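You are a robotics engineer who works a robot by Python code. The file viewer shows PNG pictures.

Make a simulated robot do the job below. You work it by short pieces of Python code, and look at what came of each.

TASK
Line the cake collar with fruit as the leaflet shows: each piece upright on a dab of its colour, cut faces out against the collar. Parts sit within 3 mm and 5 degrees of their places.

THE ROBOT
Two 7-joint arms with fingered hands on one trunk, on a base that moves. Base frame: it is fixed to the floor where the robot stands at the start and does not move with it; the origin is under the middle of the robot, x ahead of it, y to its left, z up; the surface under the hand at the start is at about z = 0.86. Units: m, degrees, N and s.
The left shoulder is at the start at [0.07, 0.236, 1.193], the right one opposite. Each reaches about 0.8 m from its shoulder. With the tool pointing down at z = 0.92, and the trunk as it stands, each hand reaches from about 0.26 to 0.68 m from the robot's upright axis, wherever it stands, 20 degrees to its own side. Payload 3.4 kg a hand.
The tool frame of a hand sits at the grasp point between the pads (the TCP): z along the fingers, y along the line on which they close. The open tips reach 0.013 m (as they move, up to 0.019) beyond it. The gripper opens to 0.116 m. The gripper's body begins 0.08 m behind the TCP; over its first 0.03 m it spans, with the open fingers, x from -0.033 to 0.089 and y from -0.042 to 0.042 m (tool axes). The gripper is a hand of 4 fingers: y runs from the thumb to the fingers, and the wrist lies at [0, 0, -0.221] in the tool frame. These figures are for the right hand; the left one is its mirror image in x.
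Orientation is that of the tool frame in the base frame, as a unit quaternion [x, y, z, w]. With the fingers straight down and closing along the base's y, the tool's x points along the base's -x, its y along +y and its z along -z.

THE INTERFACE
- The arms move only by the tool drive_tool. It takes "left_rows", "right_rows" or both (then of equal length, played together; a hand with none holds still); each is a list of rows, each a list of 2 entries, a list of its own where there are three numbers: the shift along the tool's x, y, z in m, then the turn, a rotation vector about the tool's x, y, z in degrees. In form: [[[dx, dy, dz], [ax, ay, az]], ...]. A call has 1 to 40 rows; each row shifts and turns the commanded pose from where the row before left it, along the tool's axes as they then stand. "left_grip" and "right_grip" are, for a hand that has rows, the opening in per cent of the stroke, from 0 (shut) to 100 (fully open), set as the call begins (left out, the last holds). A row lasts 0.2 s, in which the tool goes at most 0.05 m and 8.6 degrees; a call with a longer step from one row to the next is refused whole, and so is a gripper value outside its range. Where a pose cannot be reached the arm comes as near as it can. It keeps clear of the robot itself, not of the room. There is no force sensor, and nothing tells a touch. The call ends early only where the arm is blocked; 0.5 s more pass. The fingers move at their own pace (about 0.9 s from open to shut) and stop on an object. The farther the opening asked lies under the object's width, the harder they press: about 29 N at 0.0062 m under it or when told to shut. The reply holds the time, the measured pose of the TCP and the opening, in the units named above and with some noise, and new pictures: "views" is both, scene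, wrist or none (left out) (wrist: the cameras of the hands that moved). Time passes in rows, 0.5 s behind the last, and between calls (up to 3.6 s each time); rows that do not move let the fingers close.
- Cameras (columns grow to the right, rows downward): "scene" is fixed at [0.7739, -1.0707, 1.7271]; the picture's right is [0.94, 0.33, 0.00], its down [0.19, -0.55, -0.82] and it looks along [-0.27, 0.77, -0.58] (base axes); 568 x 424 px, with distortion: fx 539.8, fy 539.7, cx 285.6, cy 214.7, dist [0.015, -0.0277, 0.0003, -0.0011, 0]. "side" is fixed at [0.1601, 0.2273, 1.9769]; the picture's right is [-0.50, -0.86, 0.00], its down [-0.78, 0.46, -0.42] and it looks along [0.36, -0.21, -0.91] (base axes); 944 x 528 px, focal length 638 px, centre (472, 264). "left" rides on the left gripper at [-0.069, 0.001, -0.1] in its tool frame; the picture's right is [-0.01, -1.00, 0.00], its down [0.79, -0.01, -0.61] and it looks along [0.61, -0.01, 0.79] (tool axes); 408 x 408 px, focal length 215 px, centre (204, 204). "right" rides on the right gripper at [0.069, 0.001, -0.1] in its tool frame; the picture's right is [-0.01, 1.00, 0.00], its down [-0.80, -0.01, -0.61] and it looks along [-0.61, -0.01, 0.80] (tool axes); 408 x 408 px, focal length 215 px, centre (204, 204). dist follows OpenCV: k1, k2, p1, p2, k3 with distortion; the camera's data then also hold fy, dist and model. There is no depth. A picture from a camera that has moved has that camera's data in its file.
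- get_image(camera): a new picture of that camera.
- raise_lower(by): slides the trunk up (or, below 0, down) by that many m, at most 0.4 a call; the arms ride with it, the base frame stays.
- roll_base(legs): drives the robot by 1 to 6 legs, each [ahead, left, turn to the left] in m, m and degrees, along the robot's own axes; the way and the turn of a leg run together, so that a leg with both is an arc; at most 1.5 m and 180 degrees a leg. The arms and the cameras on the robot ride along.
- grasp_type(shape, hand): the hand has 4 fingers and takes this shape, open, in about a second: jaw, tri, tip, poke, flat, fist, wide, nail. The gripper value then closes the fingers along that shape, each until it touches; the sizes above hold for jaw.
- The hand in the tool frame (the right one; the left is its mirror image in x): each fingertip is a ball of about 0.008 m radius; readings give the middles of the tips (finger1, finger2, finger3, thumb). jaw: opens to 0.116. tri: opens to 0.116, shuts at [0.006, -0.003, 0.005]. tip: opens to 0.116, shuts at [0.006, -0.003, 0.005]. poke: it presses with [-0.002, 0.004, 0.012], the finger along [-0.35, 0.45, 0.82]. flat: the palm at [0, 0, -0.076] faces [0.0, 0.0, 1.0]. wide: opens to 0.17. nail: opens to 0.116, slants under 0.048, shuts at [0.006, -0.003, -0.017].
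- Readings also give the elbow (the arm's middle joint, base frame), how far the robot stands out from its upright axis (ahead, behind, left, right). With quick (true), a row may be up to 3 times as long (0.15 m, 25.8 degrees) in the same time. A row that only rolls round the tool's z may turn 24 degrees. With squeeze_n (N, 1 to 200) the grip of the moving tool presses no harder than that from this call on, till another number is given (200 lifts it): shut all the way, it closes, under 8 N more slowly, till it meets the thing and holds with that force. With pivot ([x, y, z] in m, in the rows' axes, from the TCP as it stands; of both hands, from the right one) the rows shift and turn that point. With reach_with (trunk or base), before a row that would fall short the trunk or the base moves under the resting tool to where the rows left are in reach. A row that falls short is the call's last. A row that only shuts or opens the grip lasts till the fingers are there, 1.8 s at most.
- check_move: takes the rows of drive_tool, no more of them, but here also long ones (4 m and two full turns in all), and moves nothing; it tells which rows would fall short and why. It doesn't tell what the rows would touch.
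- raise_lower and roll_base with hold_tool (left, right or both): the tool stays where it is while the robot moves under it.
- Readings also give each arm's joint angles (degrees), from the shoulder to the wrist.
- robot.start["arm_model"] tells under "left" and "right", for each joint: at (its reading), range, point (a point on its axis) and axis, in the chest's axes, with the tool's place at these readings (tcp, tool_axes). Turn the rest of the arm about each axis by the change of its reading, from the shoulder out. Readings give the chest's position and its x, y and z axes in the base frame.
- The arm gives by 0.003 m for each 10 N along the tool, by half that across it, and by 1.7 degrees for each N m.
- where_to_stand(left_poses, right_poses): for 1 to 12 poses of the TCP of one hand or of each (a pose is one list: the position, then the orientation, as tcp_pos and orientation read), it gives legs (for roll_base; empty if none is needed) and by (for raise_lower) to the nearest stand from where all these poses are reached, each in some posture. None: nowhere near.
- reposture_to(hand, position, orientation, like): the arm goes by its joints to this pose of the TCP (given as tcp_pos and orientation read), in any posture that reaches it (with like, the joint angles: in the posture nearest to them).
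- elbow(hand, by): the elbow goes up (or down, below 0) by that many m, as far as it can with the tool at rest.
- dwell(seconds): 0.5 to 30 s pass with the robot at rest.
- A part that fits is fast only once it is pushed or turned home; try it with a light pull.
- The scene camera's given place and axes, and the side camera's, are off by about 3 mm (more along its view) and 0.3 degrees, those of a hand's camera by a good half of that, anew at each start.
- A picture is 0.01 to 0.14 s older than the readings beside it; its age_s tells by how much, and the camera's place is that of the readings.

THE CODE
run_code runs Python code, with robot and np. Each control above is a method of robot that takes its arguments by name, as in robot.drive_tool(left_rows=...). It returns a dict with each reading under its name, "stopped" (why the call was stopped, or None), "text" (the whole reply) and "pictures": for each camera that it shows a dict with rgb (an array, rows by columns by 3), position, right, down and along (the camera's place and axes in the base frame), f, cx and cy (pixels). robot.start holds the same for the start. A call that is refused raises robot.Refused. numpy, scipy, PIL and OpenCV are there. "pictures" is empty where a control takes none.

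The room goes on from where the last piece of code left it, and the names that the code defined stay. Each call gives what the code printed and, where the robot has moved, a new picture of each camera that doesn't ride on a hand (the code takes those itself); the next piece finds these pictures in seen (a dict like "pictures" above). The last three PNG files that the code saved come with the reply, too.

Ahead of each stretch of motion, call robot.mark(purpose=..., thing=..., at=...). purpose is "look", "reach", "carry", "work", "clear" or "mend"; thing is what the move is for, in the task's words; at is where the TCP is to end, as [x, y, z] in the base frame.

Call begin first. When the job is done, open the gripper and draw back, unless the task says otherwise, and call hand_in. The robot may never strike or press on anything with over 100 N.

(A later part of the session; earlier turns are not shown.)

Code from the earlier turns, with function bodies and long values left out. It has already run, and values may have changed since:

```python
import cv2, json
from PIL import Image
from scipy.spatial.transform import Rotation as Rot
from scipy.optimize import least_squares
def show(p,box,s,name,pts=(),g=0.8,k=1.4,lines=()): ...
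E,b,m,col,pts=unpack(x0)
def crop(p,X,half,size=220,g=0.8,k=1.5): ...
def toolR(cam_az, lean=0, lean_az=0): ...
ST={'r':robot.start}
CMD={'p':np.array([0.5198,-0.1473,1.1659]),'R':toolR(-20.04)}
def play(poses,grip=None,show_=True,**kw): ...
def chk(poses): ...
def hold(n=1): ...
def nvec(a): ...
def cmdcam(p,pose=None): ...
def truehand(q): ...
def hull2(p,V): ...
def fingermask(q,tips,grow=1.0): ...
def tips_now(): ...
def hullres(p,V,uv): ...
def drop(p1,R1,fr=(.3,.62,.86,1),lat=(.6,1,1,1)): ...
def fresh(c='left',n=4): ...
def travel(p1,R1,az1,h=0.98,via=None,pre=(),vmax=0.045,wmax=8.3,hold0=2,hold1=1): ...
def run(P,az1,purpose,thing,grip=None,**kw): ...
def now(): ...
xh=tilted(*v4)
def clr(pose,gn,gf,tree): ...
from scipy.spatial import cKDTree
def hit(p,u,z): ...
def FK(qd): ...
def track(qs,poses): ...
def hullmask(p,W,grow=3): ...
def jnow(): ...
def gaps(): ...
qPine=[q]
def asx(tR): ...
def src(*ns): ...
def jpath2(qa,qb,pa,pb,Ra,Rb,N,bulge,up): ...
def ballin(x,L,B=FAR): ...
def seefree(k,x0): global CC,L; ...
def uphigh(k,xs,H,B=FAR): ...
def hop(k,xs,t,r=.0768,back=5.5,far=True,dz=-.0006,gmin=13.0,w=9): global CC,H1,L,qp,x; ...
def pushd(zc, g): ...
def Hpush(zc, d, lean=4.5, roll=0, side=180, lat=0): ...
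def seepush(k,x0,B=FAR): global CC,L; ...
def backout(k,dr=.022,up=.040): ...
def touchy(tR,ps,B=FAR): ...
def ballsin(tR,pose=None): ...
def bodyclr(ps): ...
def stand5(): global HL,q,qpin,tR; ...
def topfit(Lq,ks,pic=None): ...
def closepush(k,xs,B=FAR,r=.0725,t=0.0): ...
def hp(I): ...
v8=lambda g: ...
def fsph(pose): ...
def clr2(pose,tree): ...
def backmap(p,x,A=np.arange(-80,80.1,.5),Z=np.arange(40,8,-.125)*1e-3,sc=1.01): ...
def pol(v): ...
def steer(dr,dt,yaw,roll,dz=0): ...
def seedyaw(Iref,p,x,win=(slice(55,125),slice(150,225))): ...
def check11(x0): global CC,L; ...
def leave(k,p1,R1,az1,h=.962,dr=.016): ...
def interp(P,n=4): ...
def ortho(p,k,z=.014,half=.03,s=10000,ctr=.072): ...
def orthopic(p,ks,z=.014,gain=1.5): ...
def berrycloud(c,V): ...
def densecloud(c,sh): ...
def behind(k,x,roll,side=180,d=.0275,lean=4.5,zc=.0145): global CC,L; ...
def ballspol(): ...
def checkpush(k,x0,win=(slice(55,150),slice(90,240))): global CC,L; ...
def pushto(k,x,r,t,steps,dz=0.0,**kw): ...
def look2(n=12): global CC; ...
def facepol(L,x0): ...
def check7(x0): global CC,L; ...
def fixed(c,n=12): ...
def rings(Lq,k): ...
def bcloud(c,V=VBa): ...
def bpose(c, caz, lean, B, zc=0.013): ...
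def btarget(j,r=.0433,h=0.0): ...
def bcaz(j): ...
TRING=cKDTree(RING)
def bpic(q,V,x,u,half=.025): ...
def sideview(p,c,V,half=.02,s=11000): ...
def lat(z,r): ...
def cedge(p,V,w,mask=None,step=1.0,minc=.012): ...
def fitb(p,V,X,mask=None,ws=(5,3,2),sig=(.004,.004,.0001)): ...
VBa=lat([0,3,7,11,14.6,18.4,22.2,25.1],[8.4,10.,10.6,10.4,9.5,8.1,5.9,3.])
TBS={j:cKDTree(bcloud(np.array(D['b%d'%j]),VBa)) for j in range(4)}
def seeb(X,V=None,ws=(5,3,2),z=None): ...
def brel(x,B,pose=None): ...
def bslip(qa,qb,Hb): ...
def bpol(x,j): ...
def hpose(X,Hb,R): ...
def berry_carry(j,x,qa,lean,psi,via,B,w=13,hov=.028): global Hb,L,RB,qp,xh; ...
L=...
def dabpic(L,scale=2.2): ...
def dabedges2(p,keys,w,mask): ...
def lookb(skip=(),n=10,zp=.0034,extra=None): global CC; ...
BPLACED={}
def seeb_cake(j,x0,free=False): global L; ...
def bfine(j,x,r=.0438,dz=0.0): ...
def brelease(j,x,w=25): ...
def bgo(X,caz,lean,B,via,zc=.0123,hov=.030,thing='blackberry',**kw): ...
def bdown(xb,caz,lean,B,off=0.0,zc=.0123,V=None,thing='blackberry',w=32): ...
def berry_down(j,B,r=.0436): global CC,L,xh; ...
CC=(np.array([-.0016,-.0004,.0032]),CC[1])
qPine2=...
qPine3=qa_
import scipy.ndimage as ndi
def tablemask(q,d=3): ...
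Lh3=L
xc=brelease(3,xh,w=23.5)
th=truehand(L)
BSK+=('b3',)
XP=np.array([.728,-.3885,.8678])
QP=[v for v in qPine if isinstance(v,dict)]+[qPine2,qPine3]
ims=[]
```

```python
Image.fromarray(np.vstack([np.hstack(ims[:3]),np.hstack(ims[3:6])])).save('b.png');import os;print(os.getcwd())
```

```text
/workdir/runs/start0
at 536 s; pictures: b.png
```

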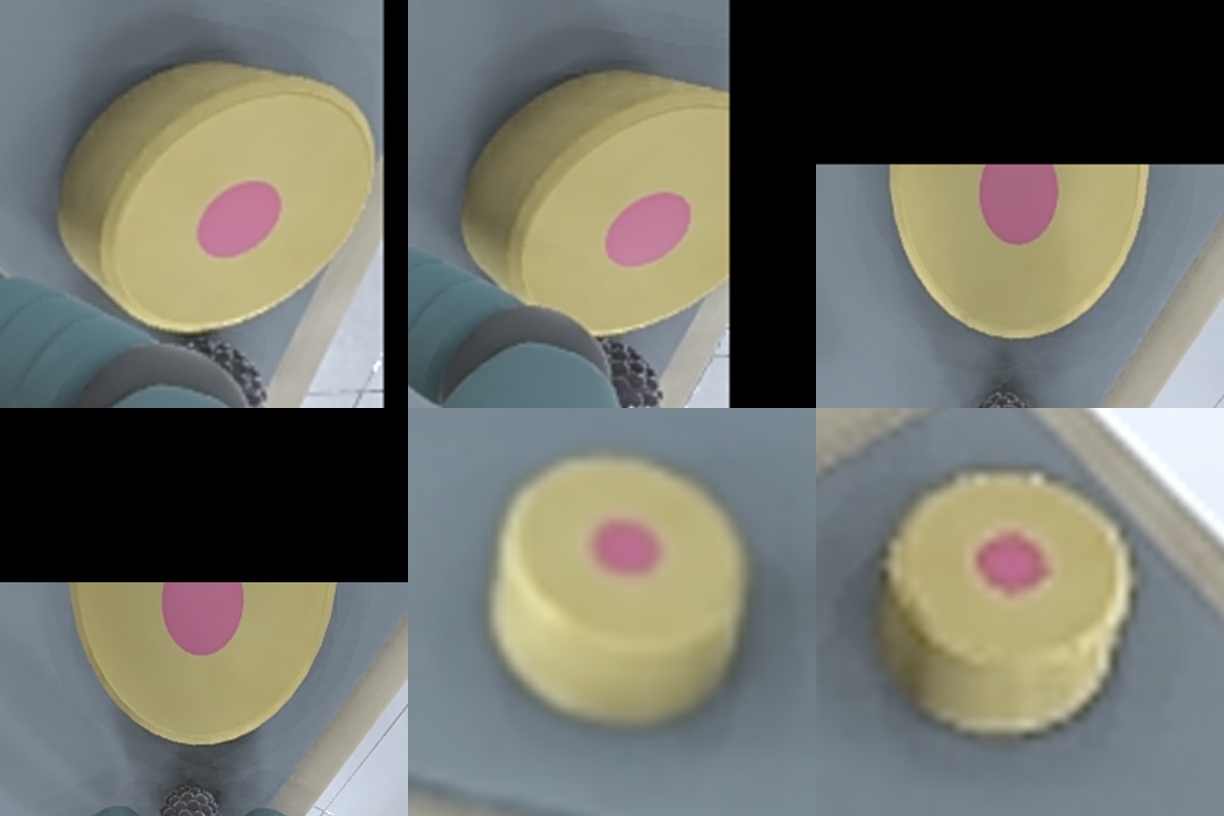

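```python
ang=np.radians(np.arange(0,360,5));CS=np.c_[np.cos(ang),np.sin(ang)]
def ringpts(r,z): return np.c_[CS*r,np.full(len(CS),z)]
def pineV(R,H,c): return np.vstack([ringpts(R-c,0),ringpts(R,c),ringpts(R,H-c),ringpts(R-c,H)])
par=np.array([.728,-.3885,.8675,.025,.030,.008])
def yellowedge(q,u):
    return u
for w in (8,5,3,2):
    ob=[]
    for q in QP:
        X=par[:3];V=pineV(par[3],par[4],.0015)
        m=tablemask(q,1)&~hullmask(q,V+X,3)
        im=q['rgb'].astype(float);fm=ndi.binary_dilation((im[...,1]-im[...,0]>12)&(abs(im[...,1]-im[...,2])<7),iterations=2)
        ob.append((cedge(q,V+X,w,m|np.kron(fm,np.ones((2,2),bool))),cedge(q,ringpts(par[5],par[4])+X,w)))
    f=lambda p:np.r_[np.concatenate([np.r_[hullres(q,pineV(p[3],p[4],.0015)+p[:3],u),hullres(q,ringpts(p[5],p[4])+p[:3],v)] for q,(u,v) in zip(QP,ob)])/.5,(p[2]-.8675)/.0005]
    s=least_squares(f,par,x_scale=.001,loss='soft_l1');par=s.x;print((par*1000).round(1),np.median(abs(s.fun))*.5,[(len(u),len(v)) for u,v in ob])
ims=[]
for q,(u,v) in zip(QP,ob):
    im,tf=crop(q,par[:3]+[0,0,.015],.045,408);im=np.ascontiguousarray(np.uint8(255*(im/255.)**.75))
    for V in (pineV(par[3],par[4],.0015),ringpts(par[5],par[4])): cv2.polylines(im,[np.int32(tf(hull2(q,V+par[:3])[0]))],True,(255,0,0),1,cv2.LINE_AA)
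    for q_ in tf(np.vstack([u,v])): cv2.circle(im,(int(q_[0]),int(q_[1])),1,(0,0,255),-1)
    ims.append(im)
Image.fromarray(np.vstack([np.hstack(ims[:2]),np.hstack(ims[2:])])).save('a.png')
```

```text
[ 728.2 -387.5  867.4   25.1   29.4    7.6] 0.44306639663882663 [(148, 83), (160, 85), (201, 100), (299, 126)]
[ 728.2 -387.5  867.5   25.1   29.1    7.6] 0.4445640348870654 [(165, 78), (159, 88), (234, 94), (295, 116)]
[ 728.3 -387.5  867.5   25.1   29.1    7.6] 0.43619747924464036 [(171, 79), (165, 88), (234, 96), (295, 118)]
[ 728.2 -387.5  867.5   25.2   29.     7.6] 0.41940215883110454 [(174, 79), (164, 88), (235, 96), (295, 118)]
at 536 s; pictures: a.png
```

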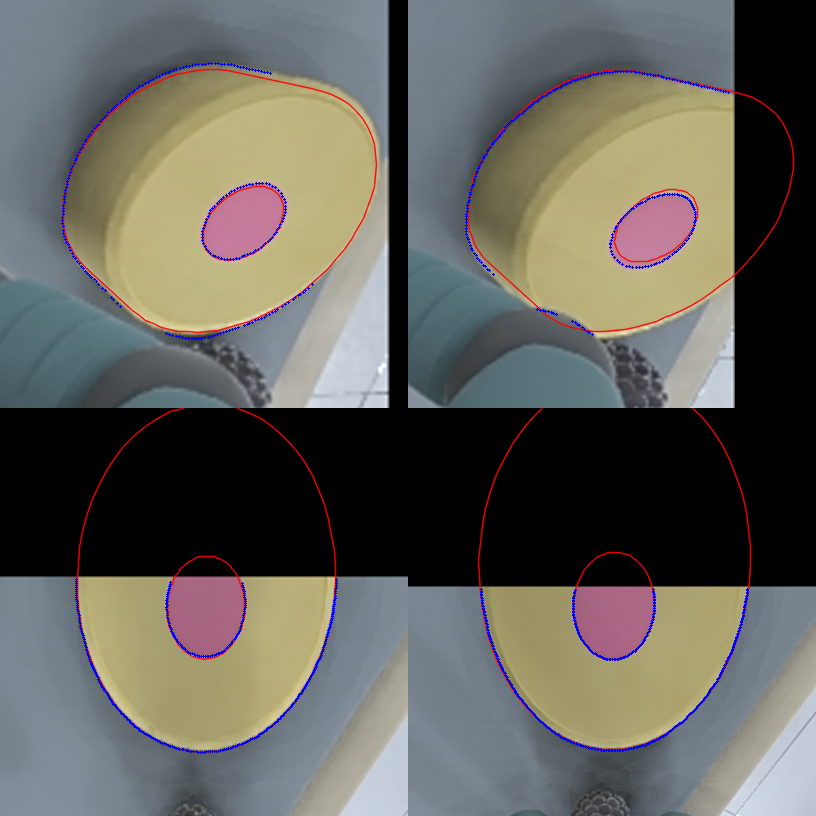

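```python
z=np.r_[par,np.zeros(12)]
for w in (4,3,2):
    ob=[]
    for i,q in enumerate(QP):
        X=z[:3]+z[6+3*i:9+3*i];V=pineV(z[3],z[4],.0015)
        m=tablemask(q,1)&~hullmask(q,V+X,3)
        im=q['rgb'].astype(float);fm=ndi.binary_dilation((im[...,1]-im[...,0]>12)&(abs(im[...,1]-im[...,2])<7),iterations=2)
        ob.append((cedge(q,V+X,w,m|np.kron(fm,np.ones((2,2),bool))),cedge(q,ringpts(z[5],z[4])+X,w)))
    f=lambda p:np.r_[np.concatenate([np.r_[hullres(q,pineV(p[3],p[4],.0015)+p[:3]+p[6+3*i:9+3*i],u),hullres(q,ringpts(p[5],p[4])+p[:3]+p[6+3*i:9+3*i],v)] for i,(q,(u,v)) in enumerate(zip(QP,ob))])/1.5,(p[2]-.8675)/.0005,p[6:]/.001]
    s=least_squares(f,z,x_scale=.001,loss='soft_l1');z=s.x;print((z*1000).round(1),np.median(abs(s.fun))*1.5)
print(FK(jnow())[0], ST['p'])
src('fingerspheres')
```

```text
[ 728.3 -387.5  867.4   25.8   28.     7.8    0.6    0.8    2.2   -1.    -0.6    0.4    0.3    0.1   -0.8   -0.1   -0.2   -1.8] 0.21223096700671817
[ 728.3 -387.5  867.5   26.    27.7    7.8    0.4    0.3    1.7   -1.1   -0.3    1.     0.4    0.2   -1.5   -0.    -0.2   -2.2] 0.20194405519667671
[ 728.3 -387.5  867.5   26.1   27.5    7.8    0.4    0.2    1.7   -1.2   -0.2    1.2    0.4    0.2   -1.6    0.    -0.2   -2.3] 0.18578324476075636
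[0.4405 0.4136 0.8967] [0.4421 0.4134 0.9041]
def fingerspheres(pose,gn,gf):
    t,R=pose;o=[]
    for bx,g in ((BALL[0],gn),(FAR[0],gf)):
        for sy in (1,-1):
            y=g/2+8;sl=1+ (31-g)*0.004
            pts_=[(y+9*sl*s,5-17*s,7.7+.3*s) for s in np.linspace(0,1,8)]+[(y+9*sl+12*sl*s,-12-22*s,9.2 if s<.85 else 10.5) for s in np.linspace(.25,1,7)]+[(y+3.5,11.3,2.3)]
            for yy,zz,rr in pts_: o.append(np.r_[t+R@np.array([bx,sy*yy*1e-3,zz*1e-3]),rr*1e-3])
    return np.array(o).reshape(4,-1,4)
at 536 s; pictures: none, as the robot has not moved
```

```python
XP=np.array([.7283,-.3875,.8678]);RPi,HPi=.0255,.029;VP=pineV(RPi,HPi,.0015)
MID=np.array([.00065,0,.005])
def ppose(X,caz,lean=5,zc=.019):
    R=toolR(caz,lean,caz+180);return np.array(X)+[0,0,zc]-R@MID,R
p0,R0=now();d=nvec(np.radians(50.45))
pre=[(p0+[0,0,.005]+d*.0012,R0),(p0+[0,0,.020]+d*.003,R0)]
pg,Rg=ppose(XP,-34);ph=pg+[0,0,.040]
P=travel(ph,Rg,-34,h=.962,via=[(.555,.03,.962)],pre=pre,hold0=1,hold1=1,vmax=.049)
print(len(P),chk(P+[(pg,Rg)])[:200]);o=track(jnow(),P+[(pg,Rg)]);print([int(a_[0][3]) for a_ in o],o[-1][0].round())
g=gaps()
for p,R in interp([(p0,R0)]+P)[:22:2]: print((p*1000).round(1),clr((p+CC[0],R),*g,TRING),[float(clr((p+CC[0],R),*g,TBS[j]).min()) for j in range(4)])
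print(np.round([p for p,R in P],3))
# at the cake
for caz in (50.45,):
    ps=ppose(b[:3],caz)
    for w in (39,46,50,54): print(caz,w,clr(ps,w,w,TRING),[float(clr(ps,w,w,TBS[j]).min()) for j in range(4)])
```

```text
24 every row is in reach
[69, 69, 69, 72, 82, 93, 102, 110, 116, 120, 124, 125, 125, 122, 118, 112, 105, 97, 87, 75, 59, 41, 30, 30, 24] [ 83.   7. -94.  24. -90.  77. -78.]
[440.7 413.7 903.5] [22.4 21.5  1.5  0. ] [3.8, 35.2, 5.9, 2.2]
[440.7 413.7 903.5] [22.4 21.5  1.5  0. ] [3.8, 35.2, 5.9, 2.2]
[440.9 413.9 904.8] [23.1 22.2  2.3  0.8] [4.3, 35.1, 6.4, 2.5]
[441.3 414.4 907.3] [24.7 23.8  3.9  2.4] [5.2, 34.9, 7.4, 3.1]
[441.8 415.  912.3] [28.  27.2  6.9  5.5] [7.3, 35.3, 9.7, 4.8]
[442.4 415.6 919.8] [32.2 31.2 11.1  9.5] [10.1, 36.7, 12.5, 8.3]
[442.7 416.  925.5] [35.3 34.4 14.  12.4] [12.8, 38.3, 15.2, 11.7]
[442.7 416.  929.4] [37.6 36.8 15.8 14.3] [15.3, 40.0, 17.4, 14.4]
[443.2 414.  936.4] [42.  38.5 19.3 15.7] [19.2, 43.7, 23.5, 18.4]
[444.4 410.1 946.5] [47.3 39.6 23.8 18.5] [26.6, 50.1, 33.5, 25.6]
[447.6 399.  953.8] [53.7 34.1 26.6 18.8] [33.4, 58.1, 46.5, 30.4]
[[ 0.442  0.415  0.909]
 [ 0.443  0.416  0.924]
 [ 0.443  0.416  0.931]
 [ 0.445  0.408  0.952]
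 [ 0.456  0.372  0.96 ]
 [ 0.469  0.326  0.962]
 [ 0.482  0.281  0.962]
 [ 0.495  0.236  0.962]
 [ 0.508  0.19   0.962]
 [ 0.522  0.145  0.962]
 [ 0.535  0.1    0.962]
 [ 0.549  0.055  0.962]
 [ 0.565  0.01   0.962]
 [ 0.582 -0.034  0.962]
 [ 0.6   -0.078  0.962]
 [ 0.618 -0.121  0.962]
 [ 0.636 -0.165  0.962]
 [ 0.654 -0.209  0.962]
 [ 0.672 -0.252  0.962]
 [ 0.69  -0.296  0.962]
 [ 0.708 -0.339  0.961]
 [ 0.723 -0.375  0.956]
 [ 0.728 -0.388  0.94 ]
 [ 0.728 -0.388  0.932]]
50.45 39 [18.2 18.4 14.6 14.2] [6.8, 20.3, 6.8, 20.4]
50.45 46 [15.4 15.6 13.6 13.1] [4.9, 22.8, 4.8, 22.9]
50.45 50 [13.8 14.  12.  12.6] [4.0, 24.4, 3.7, 24.4]
50.45 54 [12.2 12.4 10.4 11. ] [3.2, 26.0, 2.9, 25.9]
at 536 s; pictures: scene, side
```

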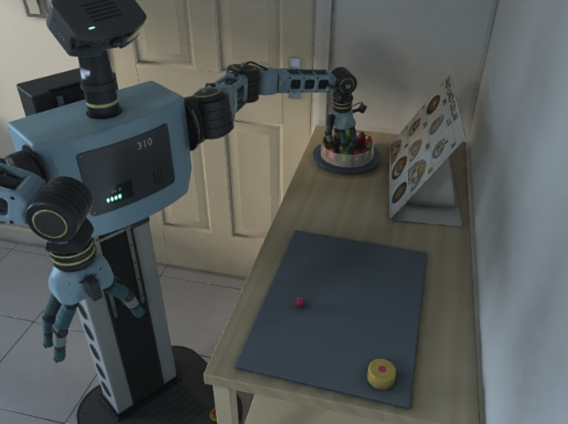

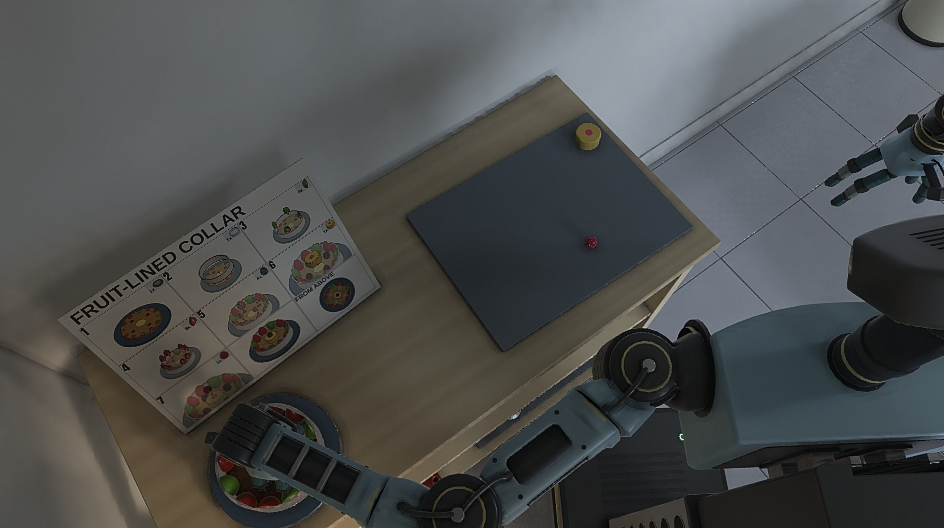

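```python
sd=fresh('side',4);print('table far corner',hit(sd,(556,75),.86),hit(sd,(315,185),.86))
LP,ZP=6.5,.0187
pg,Rg=ppose(XP,-34,LP,ZP);ph=pg+[0,0,.038]
P=travel(ph,Rg,-34,h=.962,via=[(.555,.03,.962)],pre=pre,hold0=1,hold1=1,vmax=.049)
o=track(jnow(),P+[(pg,Rg)]);print(len(P),chk(P+[(pg,Rg)])[:100],o[-1][0].round())
ps=ppose(b[:3],50.45,LP,ZP)
for w in (39,46,50): print(w,clr(ps,w,w,TRING),[float(clr(ps,w,w,TBS[j]).min()) for j in range(4)])
run(P,-34,'reach','pineapple')
qph=cmdcam(fresh('left',8));sideA=fresh('side',16);sceneA=fresh('scene',16)
Image.fromarray(show(qph,(0,0,408,408),2,None)).save('a.png')
```

```text
table far corner [ 0.9184 -0.4336  0.86  ] [0.9264 0.1525 0.86  ]
24 every row is in reach [ 83.  11. -94.  32. -91.  75. -74.]
39 [18.3 18.5 13.8 13.4] [6.5, 20.3, 6.6, 20.2]
46 [15.6 15.8 12.7 12.3] [4.6, 22.9, 4.5, 22.8]
50 [13.9 14.1 11.6 11.8] [3.7, 24.5, 3.5, 24.3]
t 542.1 stop None p [ 0.7265 -0.3883  0.9347] camaz -34.00 z [ 0.097  -0.0651 -0.9932] w 0.0223 q [87.2, 16.0, -94.2, 41.9, -90.5, 78.1, -69.8] base [0.065, -0.2343, -28.1] chest [0.0692, -0.2385, 1.1986]
   err mm [-1.9 -0.8  5.2] deg [-0.11 -0.18 -0.  ]
at 542 s; pictures: scene, side, a.png
```

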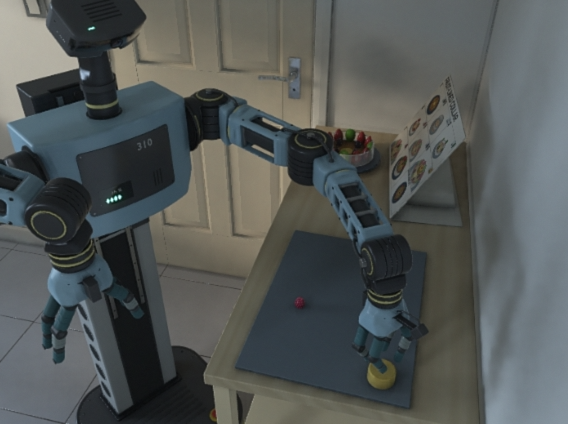

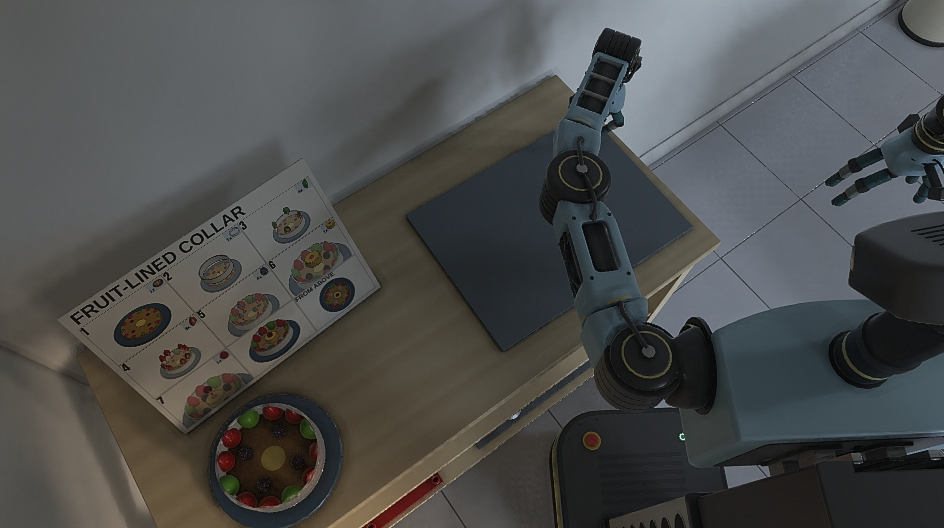

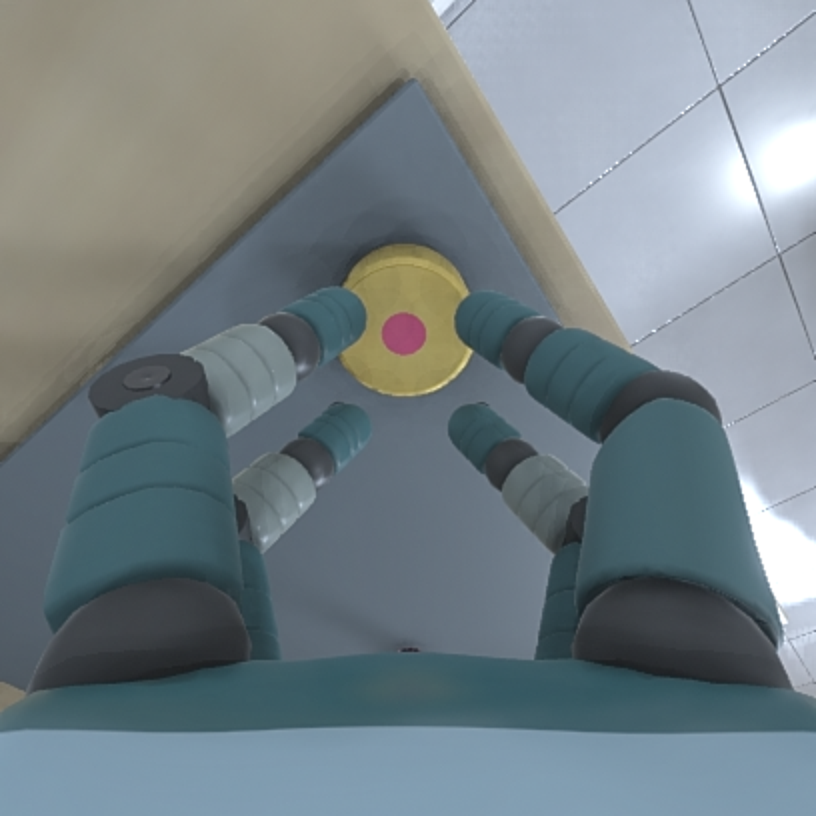

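```python
def fitp(q,X,R,H,m,sig=(.004,.004,.001,.0005,.001),ws=(6,4,2.5,2),rp=.0077):
    z0=np.r_[X,R,H];z=z0.copy();sig=np.array(sig)
    for w in ws:
        u=cedge(q,pineV(z[3],z[4],.0015)+z[:3],w,m);v=cedge(q,ringpts(rp,z[4])+z[:3],w,m)
        f=lambda y:(lambda p:np.r_[hullres(q,pineV(p[3],p[4],.0015)+p[:3],u)/1.,hullres(q,ringpts(rp*p[3]/.0255*np.exp(y[5]*.03),p[4])+p[:3],v)/1.,y])(z0+y[:5]*sig)
        s=least_squares(f,np.r_[(z-z0)/sig,0],loss='soft_l1');z=z0+s.x[:5]*sig
    print('pine',(z*1000).round(1),'med %.2f'%np.median(abs(s.fun[:-6])),len(u),len(v),'dab %.1f'%(1000*rp*z[3]/.0255*np.exp(s.x[5]*.03)));return z,np.vstack([u,v])
def ppic(q,z,u,size=612):
    im,tf=crop(q,z[:3]+[0,0,.015],.045,size);im=np.ascontiguousarray(np.uint8(255*(im/255.)**.75))
    for V in (pineV(z[3],z[4],.0015),ringpts(.0077,z[4])): cv2.polylines(im,[np.int32(tf(hull2(q,V+z[:3])[0]))],True,(255,0,0),1,cv2.LINE_AA)
    for q_ in tf(u): cv2.circle(im,(int(q_[0]),int(q_[1])),1,(0,0,255),-1)
    return im
zp_,u=fitp(qph,XP-[0,0,.0015],.0255,.029,fingermask(qph,tips_now(),1),sig=(.004,.004,.002,.0005,.001))
im2,_=crop(sideA,b[:3]+[0,0,.01],.115,612)
Image.fromarray(np.hstack([ppic(qph,zp_,u),im2])).save('a.png')
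print(ST['p'],CMD['p'])
for i in range(3):
    pass
```

```text
pine [ 730.6 -386.8  865.8   25.5   28. ] med 0.12 156 69 dab 7.6
[ 0.7265 -0.3883  0.9347] [ 0.7284 -0.3875  0.9295]
at 542 s; pictures: a.png
```

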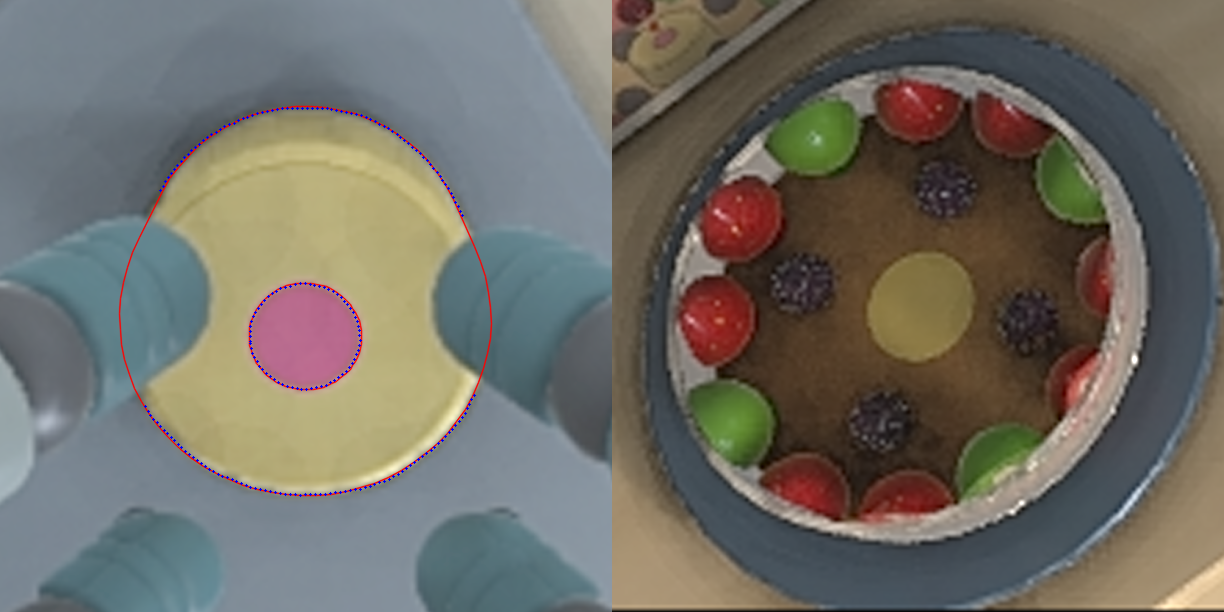

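```python
pg,Rg=ppose(np.r_[.7300,-.3869,.8672],-34,LP,ZP)
run(drop(pg,Rg,fr=(.08,.3,.6,.87,1),lat=(.5,1,1,1,1)),-34,'reach','pineapple',grip=56)
qpg=cmdcam(fresh('left',8));zp2,u=fitp(qpg,np.r_[zp_[:2],.8665],.0255,.028,fingermask(qpg,tips_now(),1),sig=(.004,.004,.002,.0005,.001))
t,R=now();print('ball mid rel pineapple',(np.array([R[:,0]*[1,1,0],R[:,1]*[1,1,0],[0,0,1]])@(t+R@MID-zp2[:3])*1000).round(1),gaps(),np.round(tips_now(),4))
Image.fromarray(np.hstack([ppic(qpg,zp2,u),show(qpg,(0,0,408,408),1.5,None)])).save('a.png')
```

```text
t 543.6 stop None p [ 0.7298 -0.3882  0.8932] camaz -34.00 z [ 0.097  -0.0651 -0.9932] w 0.0557 q [83.1, 13.4, -94.8, 36.5, -91.1, 74.2, -72.4] base [0.065, -0.2343, -28.1] chest [0.0692, -0.2386, 1.1986]
   err mm [-0.3 -1.3  2.3] deg [-0.11 -0.18 -0.  ]
pine [ 729.7 -386.7  866.8   25.5   27.5] med 0.19 271 85 dab 7.6
ball mid rel pineapple [-0.3  0.  19.1] (np.float64(55.2), np.float64(56.5)) [[-0.019   0.0351  0.0052  1.    ]
 [ 0.0184  0.0364  0.0042  1.    ]
 [ 0.0191 -0.0361  0.0046 -1.    ]
 [-0.0173 -0.0361  0.0052 -1.    ]]
at 544 s; pictures: scene, side, a.png
```

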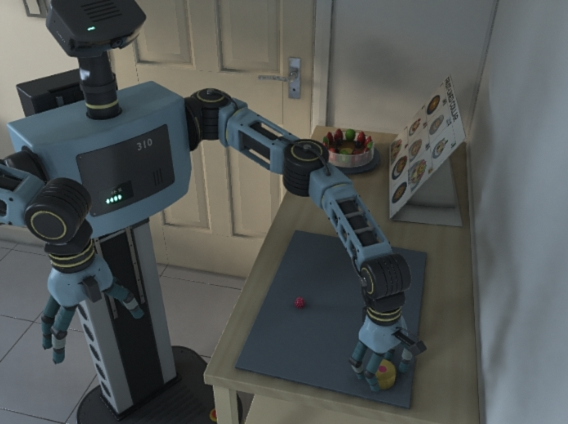

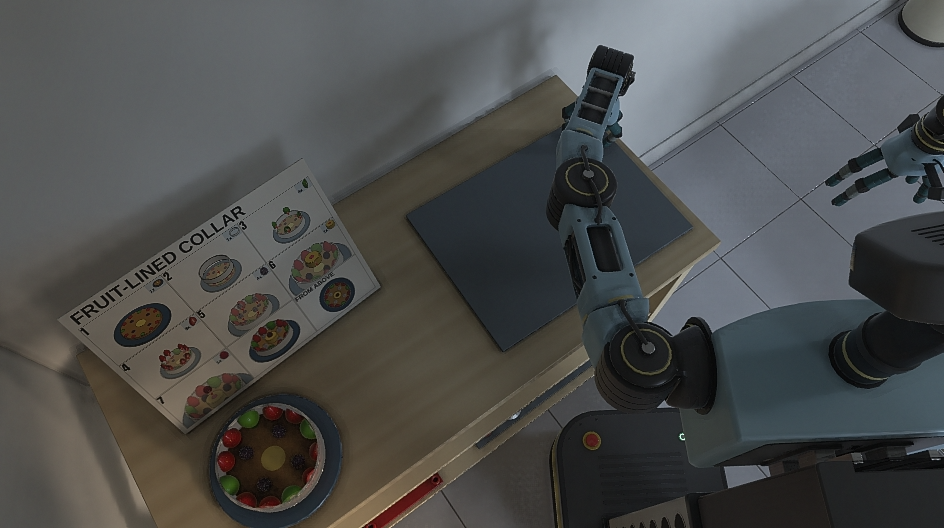

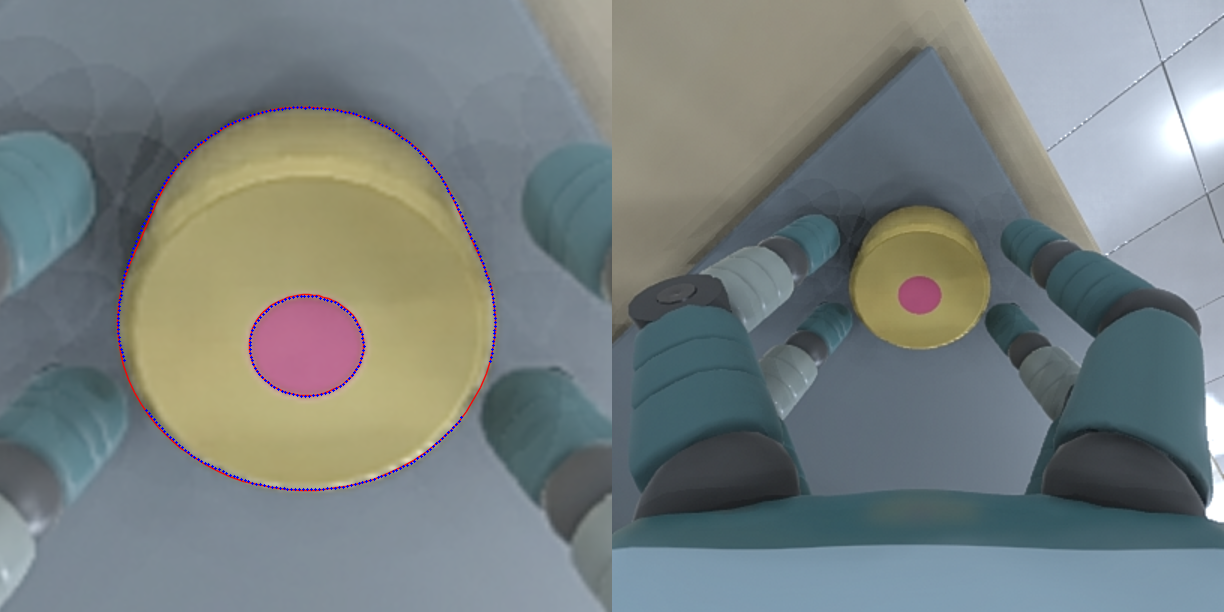

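```python
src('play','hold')
robot.mark(purpose='reach',thing='pineapple',at=[float(v) for v in CMD['p']])
play(hold(1),grip=30/1.16,squeeze_n=6)
qpc=cmdcam(fresh('left',8));zp3,u=fitp(qpc,zp2[:3],.0255,.0275,fingermask(qpc,tips_now(),1),sig=(.004,.004,.002,.0001,.0002))
t,R=now();print('ball mid rel pineapple',(np.array([R[:,0]*[1,1,0],R[:,1]*[1,1,0],[0,0,1]])@(t+R@MID-zp3[:3])*1000).round(1),gaps(),np.round(tips_now(),4))
Image.fromarray(np.hstack([ppic(qpc,zp3,u),show(qpc,(0,0,408,408),1.5,None)])).save('a.png')
```

```text
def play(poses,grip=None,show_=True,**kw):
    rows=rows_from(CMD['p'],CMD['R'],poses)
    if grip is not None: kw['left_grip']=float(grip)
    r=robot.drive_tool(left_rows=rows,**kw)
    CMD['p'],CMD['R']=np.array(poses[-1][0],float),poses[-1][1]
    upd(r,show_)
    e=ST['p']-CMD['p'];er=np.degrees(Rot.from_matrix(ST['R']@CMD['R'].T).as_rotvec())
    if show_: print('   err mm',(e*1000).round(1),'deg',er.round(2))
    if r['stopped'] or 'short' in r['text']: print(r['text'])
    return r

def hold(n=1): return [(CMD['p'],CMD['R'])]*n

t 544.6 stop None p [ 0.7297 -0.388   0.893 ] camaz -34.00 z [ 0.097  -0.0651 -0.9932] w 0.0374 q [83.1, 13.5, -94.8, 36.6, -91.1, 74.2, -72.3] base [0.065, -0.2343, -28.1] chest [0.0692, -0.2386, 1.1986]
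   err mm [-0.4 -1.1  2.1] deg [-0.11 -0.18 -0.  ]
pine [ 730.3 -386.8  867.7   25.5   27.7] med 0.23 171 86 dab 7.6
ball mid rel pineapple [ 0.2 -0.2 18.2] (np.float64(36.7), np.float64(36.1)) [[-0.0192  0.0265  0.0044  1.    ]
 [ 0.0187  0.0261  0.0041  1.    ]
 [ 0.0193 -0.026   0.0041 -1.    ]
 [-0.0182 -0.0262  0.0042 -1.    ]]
at 545 s; pictures: scene, side, a.png
```

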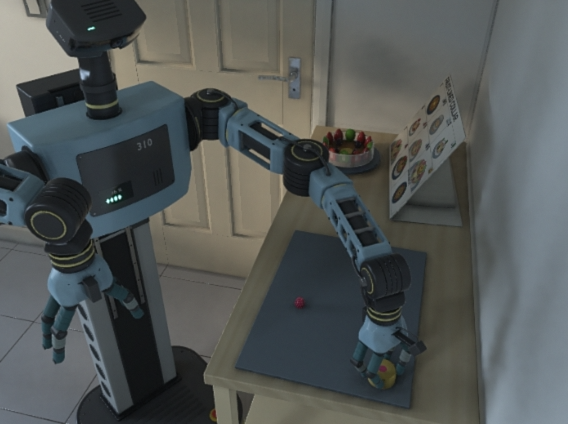

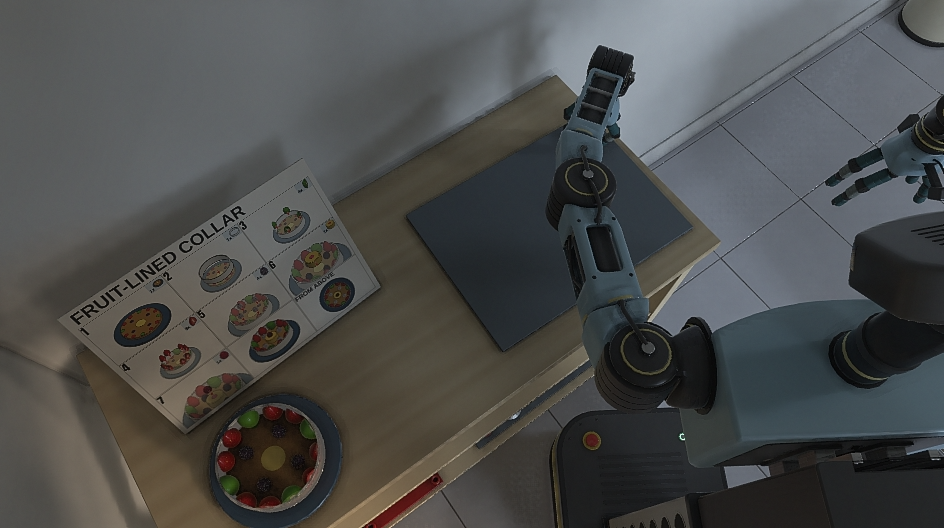

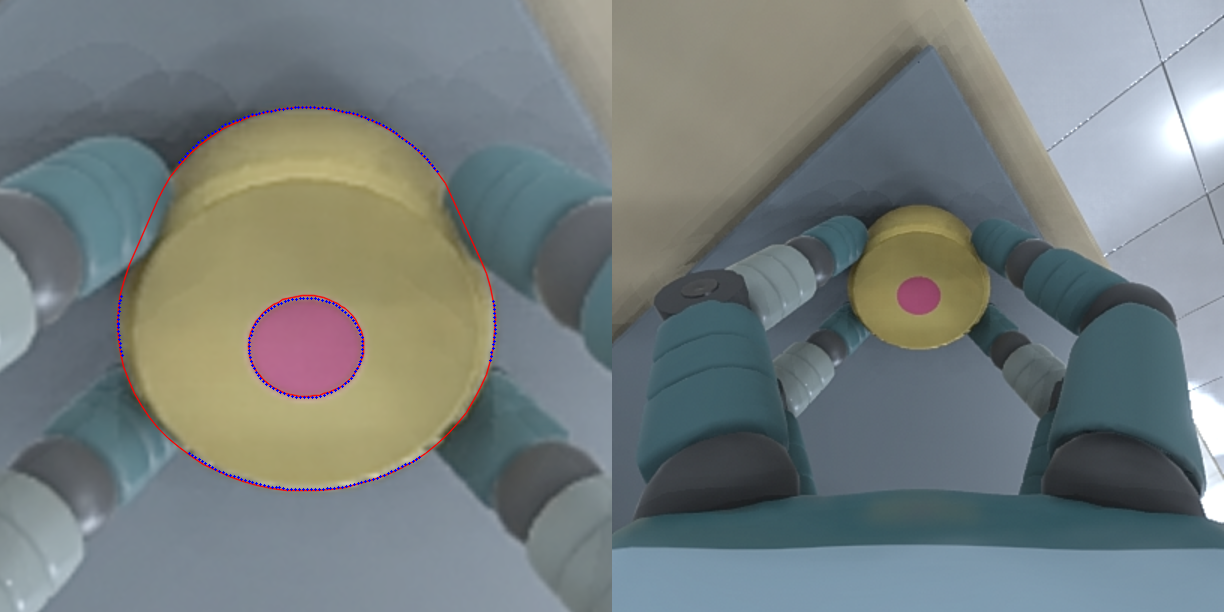

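```python
RPi,HPi=.0255,.0275;VP=pineV(RPi,HPi,.0015);VD=ringpts(.0076,HPi)
def pw(z,V): return (V-[0,0,.018])@Rot.from_rotvec([z[3],z[4],0]).as_matrix().T+[0,0,.018]+z[:3]
def fitp6(q,z0,m,sig=(.004,.004,.003,.06,.06),ws=(5,3,2),say=True):
    z0=np.r_[z0,0,0][:5];z=z0.copy();sig=np.array(sig)
    for w in ws:
        u=cedge(q,pw(z,VP),w,m);v=cedge(q,pw(z,VD),w,m)
        f=lambda y:(lambda p:np.r_[hullres(q,pw(p,VP),u)/.7,hullres(q,pw(p,VD),v)/.7,y])(z0+y*sig)
        s=least_squares(f,(z-z0)/sig,loss='soft_l1');z=z0+s.x*sig
    if say: print('pine',(z[:3]*1000).round(1),'tilt',np.degrees(z[3:]).round(1),'med %.2f'%(.7*np.median(abs(s.fun[:-5]))),len(u),len(v))
    return z,np.vstack([u,v])
def ppic6(q,z,u,size=612):
    im,tf=crop(q,z[:3]+[0,0,.015],.045,size);im=np.ascontiguousarray(np.uint8(255*(im/255.)**.75))
    for V in (VP,VD): cv2.polylines(im,[np.int32(tf(hull2(q,pw(z,V))[0]))],True,(255,0,0),1,cv2.LINE_AA)
    for q_ in tf(u): cv2.circle(im,(int(q_[0]),int(q_[1])),1,(0,0,255),-1)
    return im
def inhand(q,z):
    t,R=truehand(q);foot=pw(z,np.zeros((1,3)))[0];up=Rot.from_rotvec([z[3],z[4],0]).apply([0,0,1]);return R.T@(foot-t),R.T@up
za,_=fitp6(qpg,zp2[:3],None);zb,_=fitp6(qpc,zp3[:3],fingermask(qpc,tips_now(),1))
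print(inhand(qpg,za),inhand(qpc,zb))
p0,R0=now();run([(p0+[0,0,h],R0) for h in (.004,.014,.028)],-34,'carry','pineapple')
qpl=cmdcam(fresh('left',8));zc_,u=fitp6(qpl,zb+[0,0,.028,0,0],fingermask(qpl,tips_now(),1));print(inhand(qpl,zc_),gaps())
Image.fromarray(np.hstack([ppic6(qpl,zc_,u),show(qpl,(0,0,408,408),1.5,None)])).save('a.png')
```

```text
pine [ 729.7 -386.8  866.9] tilt [-0.  -0.4] med 0.12 299 84
pine [ 730.2 -386.7  867.8] tilt [-0.5 -1.1] med 0.11 173 84
(array([0.003 , 0.    , 0.0239]), array([-0.1068, -0.0036, -0.9943])) (array([0.0023, 0.0003, 0.0231]), array([-0.0918, -0.0031, -0.9958]))
t 545.7 stop None p [ 0.7304 -0.3875  0.9201] camaz -34.00 z [ 0.097  -0.0651 -0.9932] w 0.0374 q [85.8, 15.0, -94.3, 39.5, -90.8, 76.9, -71.1] base [0.065, -0.2343, -28.1] chest [0.0691, -0.2385, 1.1986]
   err mm [ 0.3 -0.6  1.2] deg [-0.11 -0.18 -0.  ]
pine [ 730.  -386.7  895.4] tilt [-1.2 -0.7] med 0.11 172 84
(array([ 0.0025, -0.    ,  0.0234]), array([-0.0908,  0.0101, -0.9958])) (np.float64(36.7), np.float64(36.1))
at 546 s; pictures: scene, side, a.png
```

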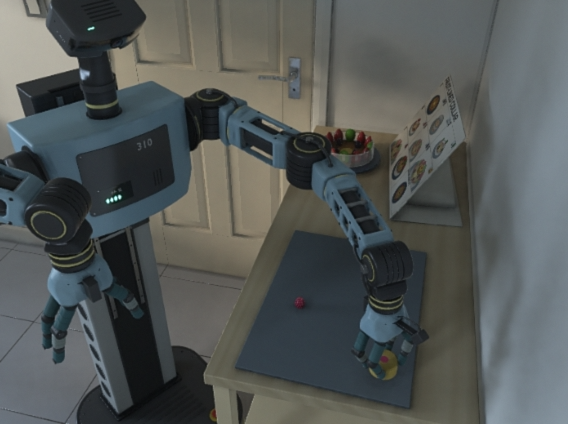

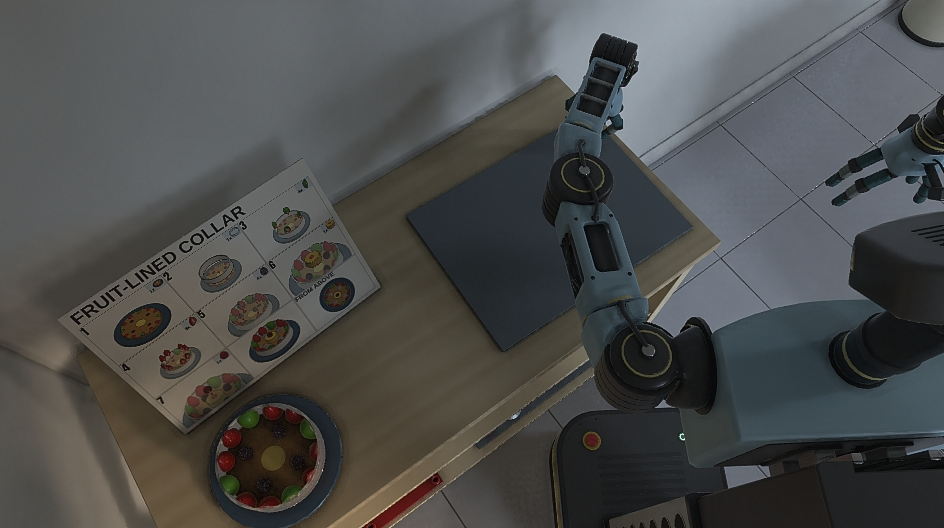

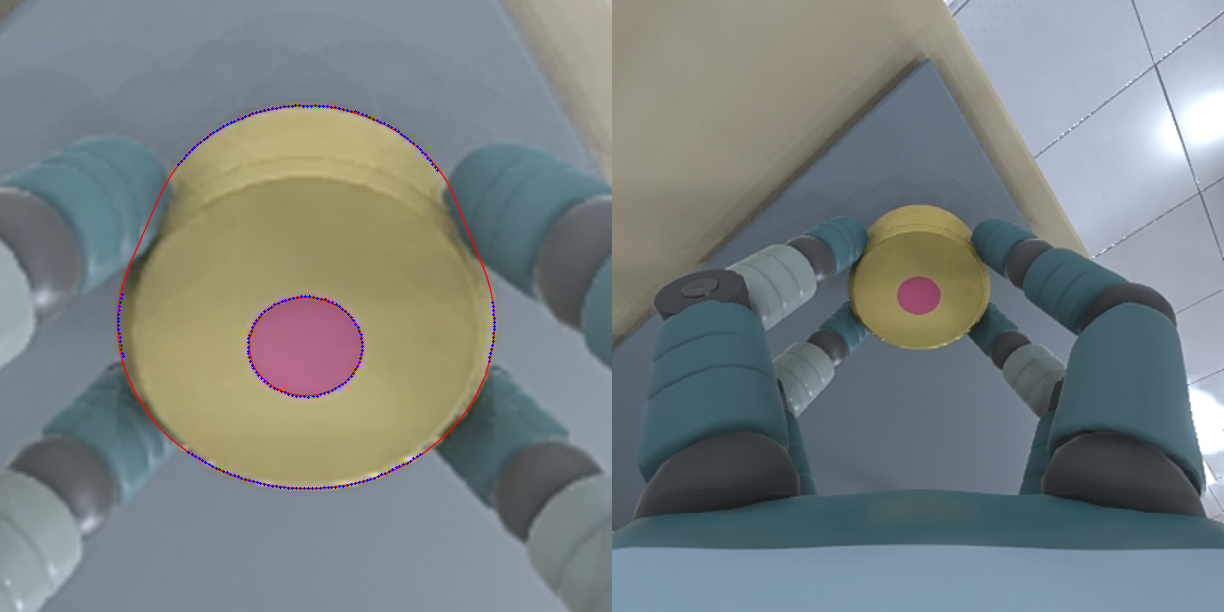

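```python
Hp,Up=inhand(qpl,zc_)
RPn=toolR(50.45,5.5,230.45);print(RPn@Up,CC)
CCp=(np.array([.0004,-.0005,.0028]),CC[1]);CC=CCp
p1,R1=hpose(b[:3]+[0,0,.036],Hp,RPn)
P=travel(p1,R1,50.45,h=.976,via=[(.555,.03,.976)],hold0=1,hold1=1,vmax=.045)
pe,_=hpose(b[:3],Hp,RPn);o=track(jnow(),P+[(pe,R1)]);print(len(P),chk(P+[(pe,R1)])[:100],o[-1][0].round())
cl=[TRING.query(p+CC[0]+R@Hp+VP)[0].min()*1000 for p,R in interp(P)];print('ring clear',np.min(cl).round(1),np.round(P[-4][0],3),np.round(P[-3][0],3),np.round(P[-2][0],3))
if np.min(cl)>8:
    run(P,50.45,'carry','pineapple')
    A=fresh('left',10);pose=now();pq=cmdcam(A,(pose[0]+CC[0],CC[1]@pose[1]))
    Image.fromarray(np.hstack([show(pq,(0,0,408,408),1.5,None),cv2.resize(dabpic(pq),(612,612))])).save('a.png')
```

```text
[-0.011   0.0026  0.9999] (array([ 0.0007, -0.0019,  0.0035]), array([[ 1.    ,  0.003 ,  0.0028],
       [-0.003 ,  1.    ,  0.0019],
       [-0.0028, -0.0019,  1.    ]]))
24 every row is in reach [ 101.  130. -100.   65.  -97.   80.  -76.]
ring clear 26.7 [0.467 0.387 0.975] [0.459 0.422 0.969] [0.456 0.432 0.952]
t 551.8 stop None p [0.4578 0.4316 0.9473] camaz 50.10 z [ 0.0637  0.076  -0.9951] w 0.0371 q [100.3, 130.1, -94.5, 65.6, -98.7, 84.8, -76.1] base [0.065, -0.2343, -28.1] chest [0.069, -0.2351, 1.1998]
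   err mm [ 1.6 -0.5  2.3] deg [ 0.15 -0.13 -0.35]
at 552 s; pictures: scene, side, a.png
```

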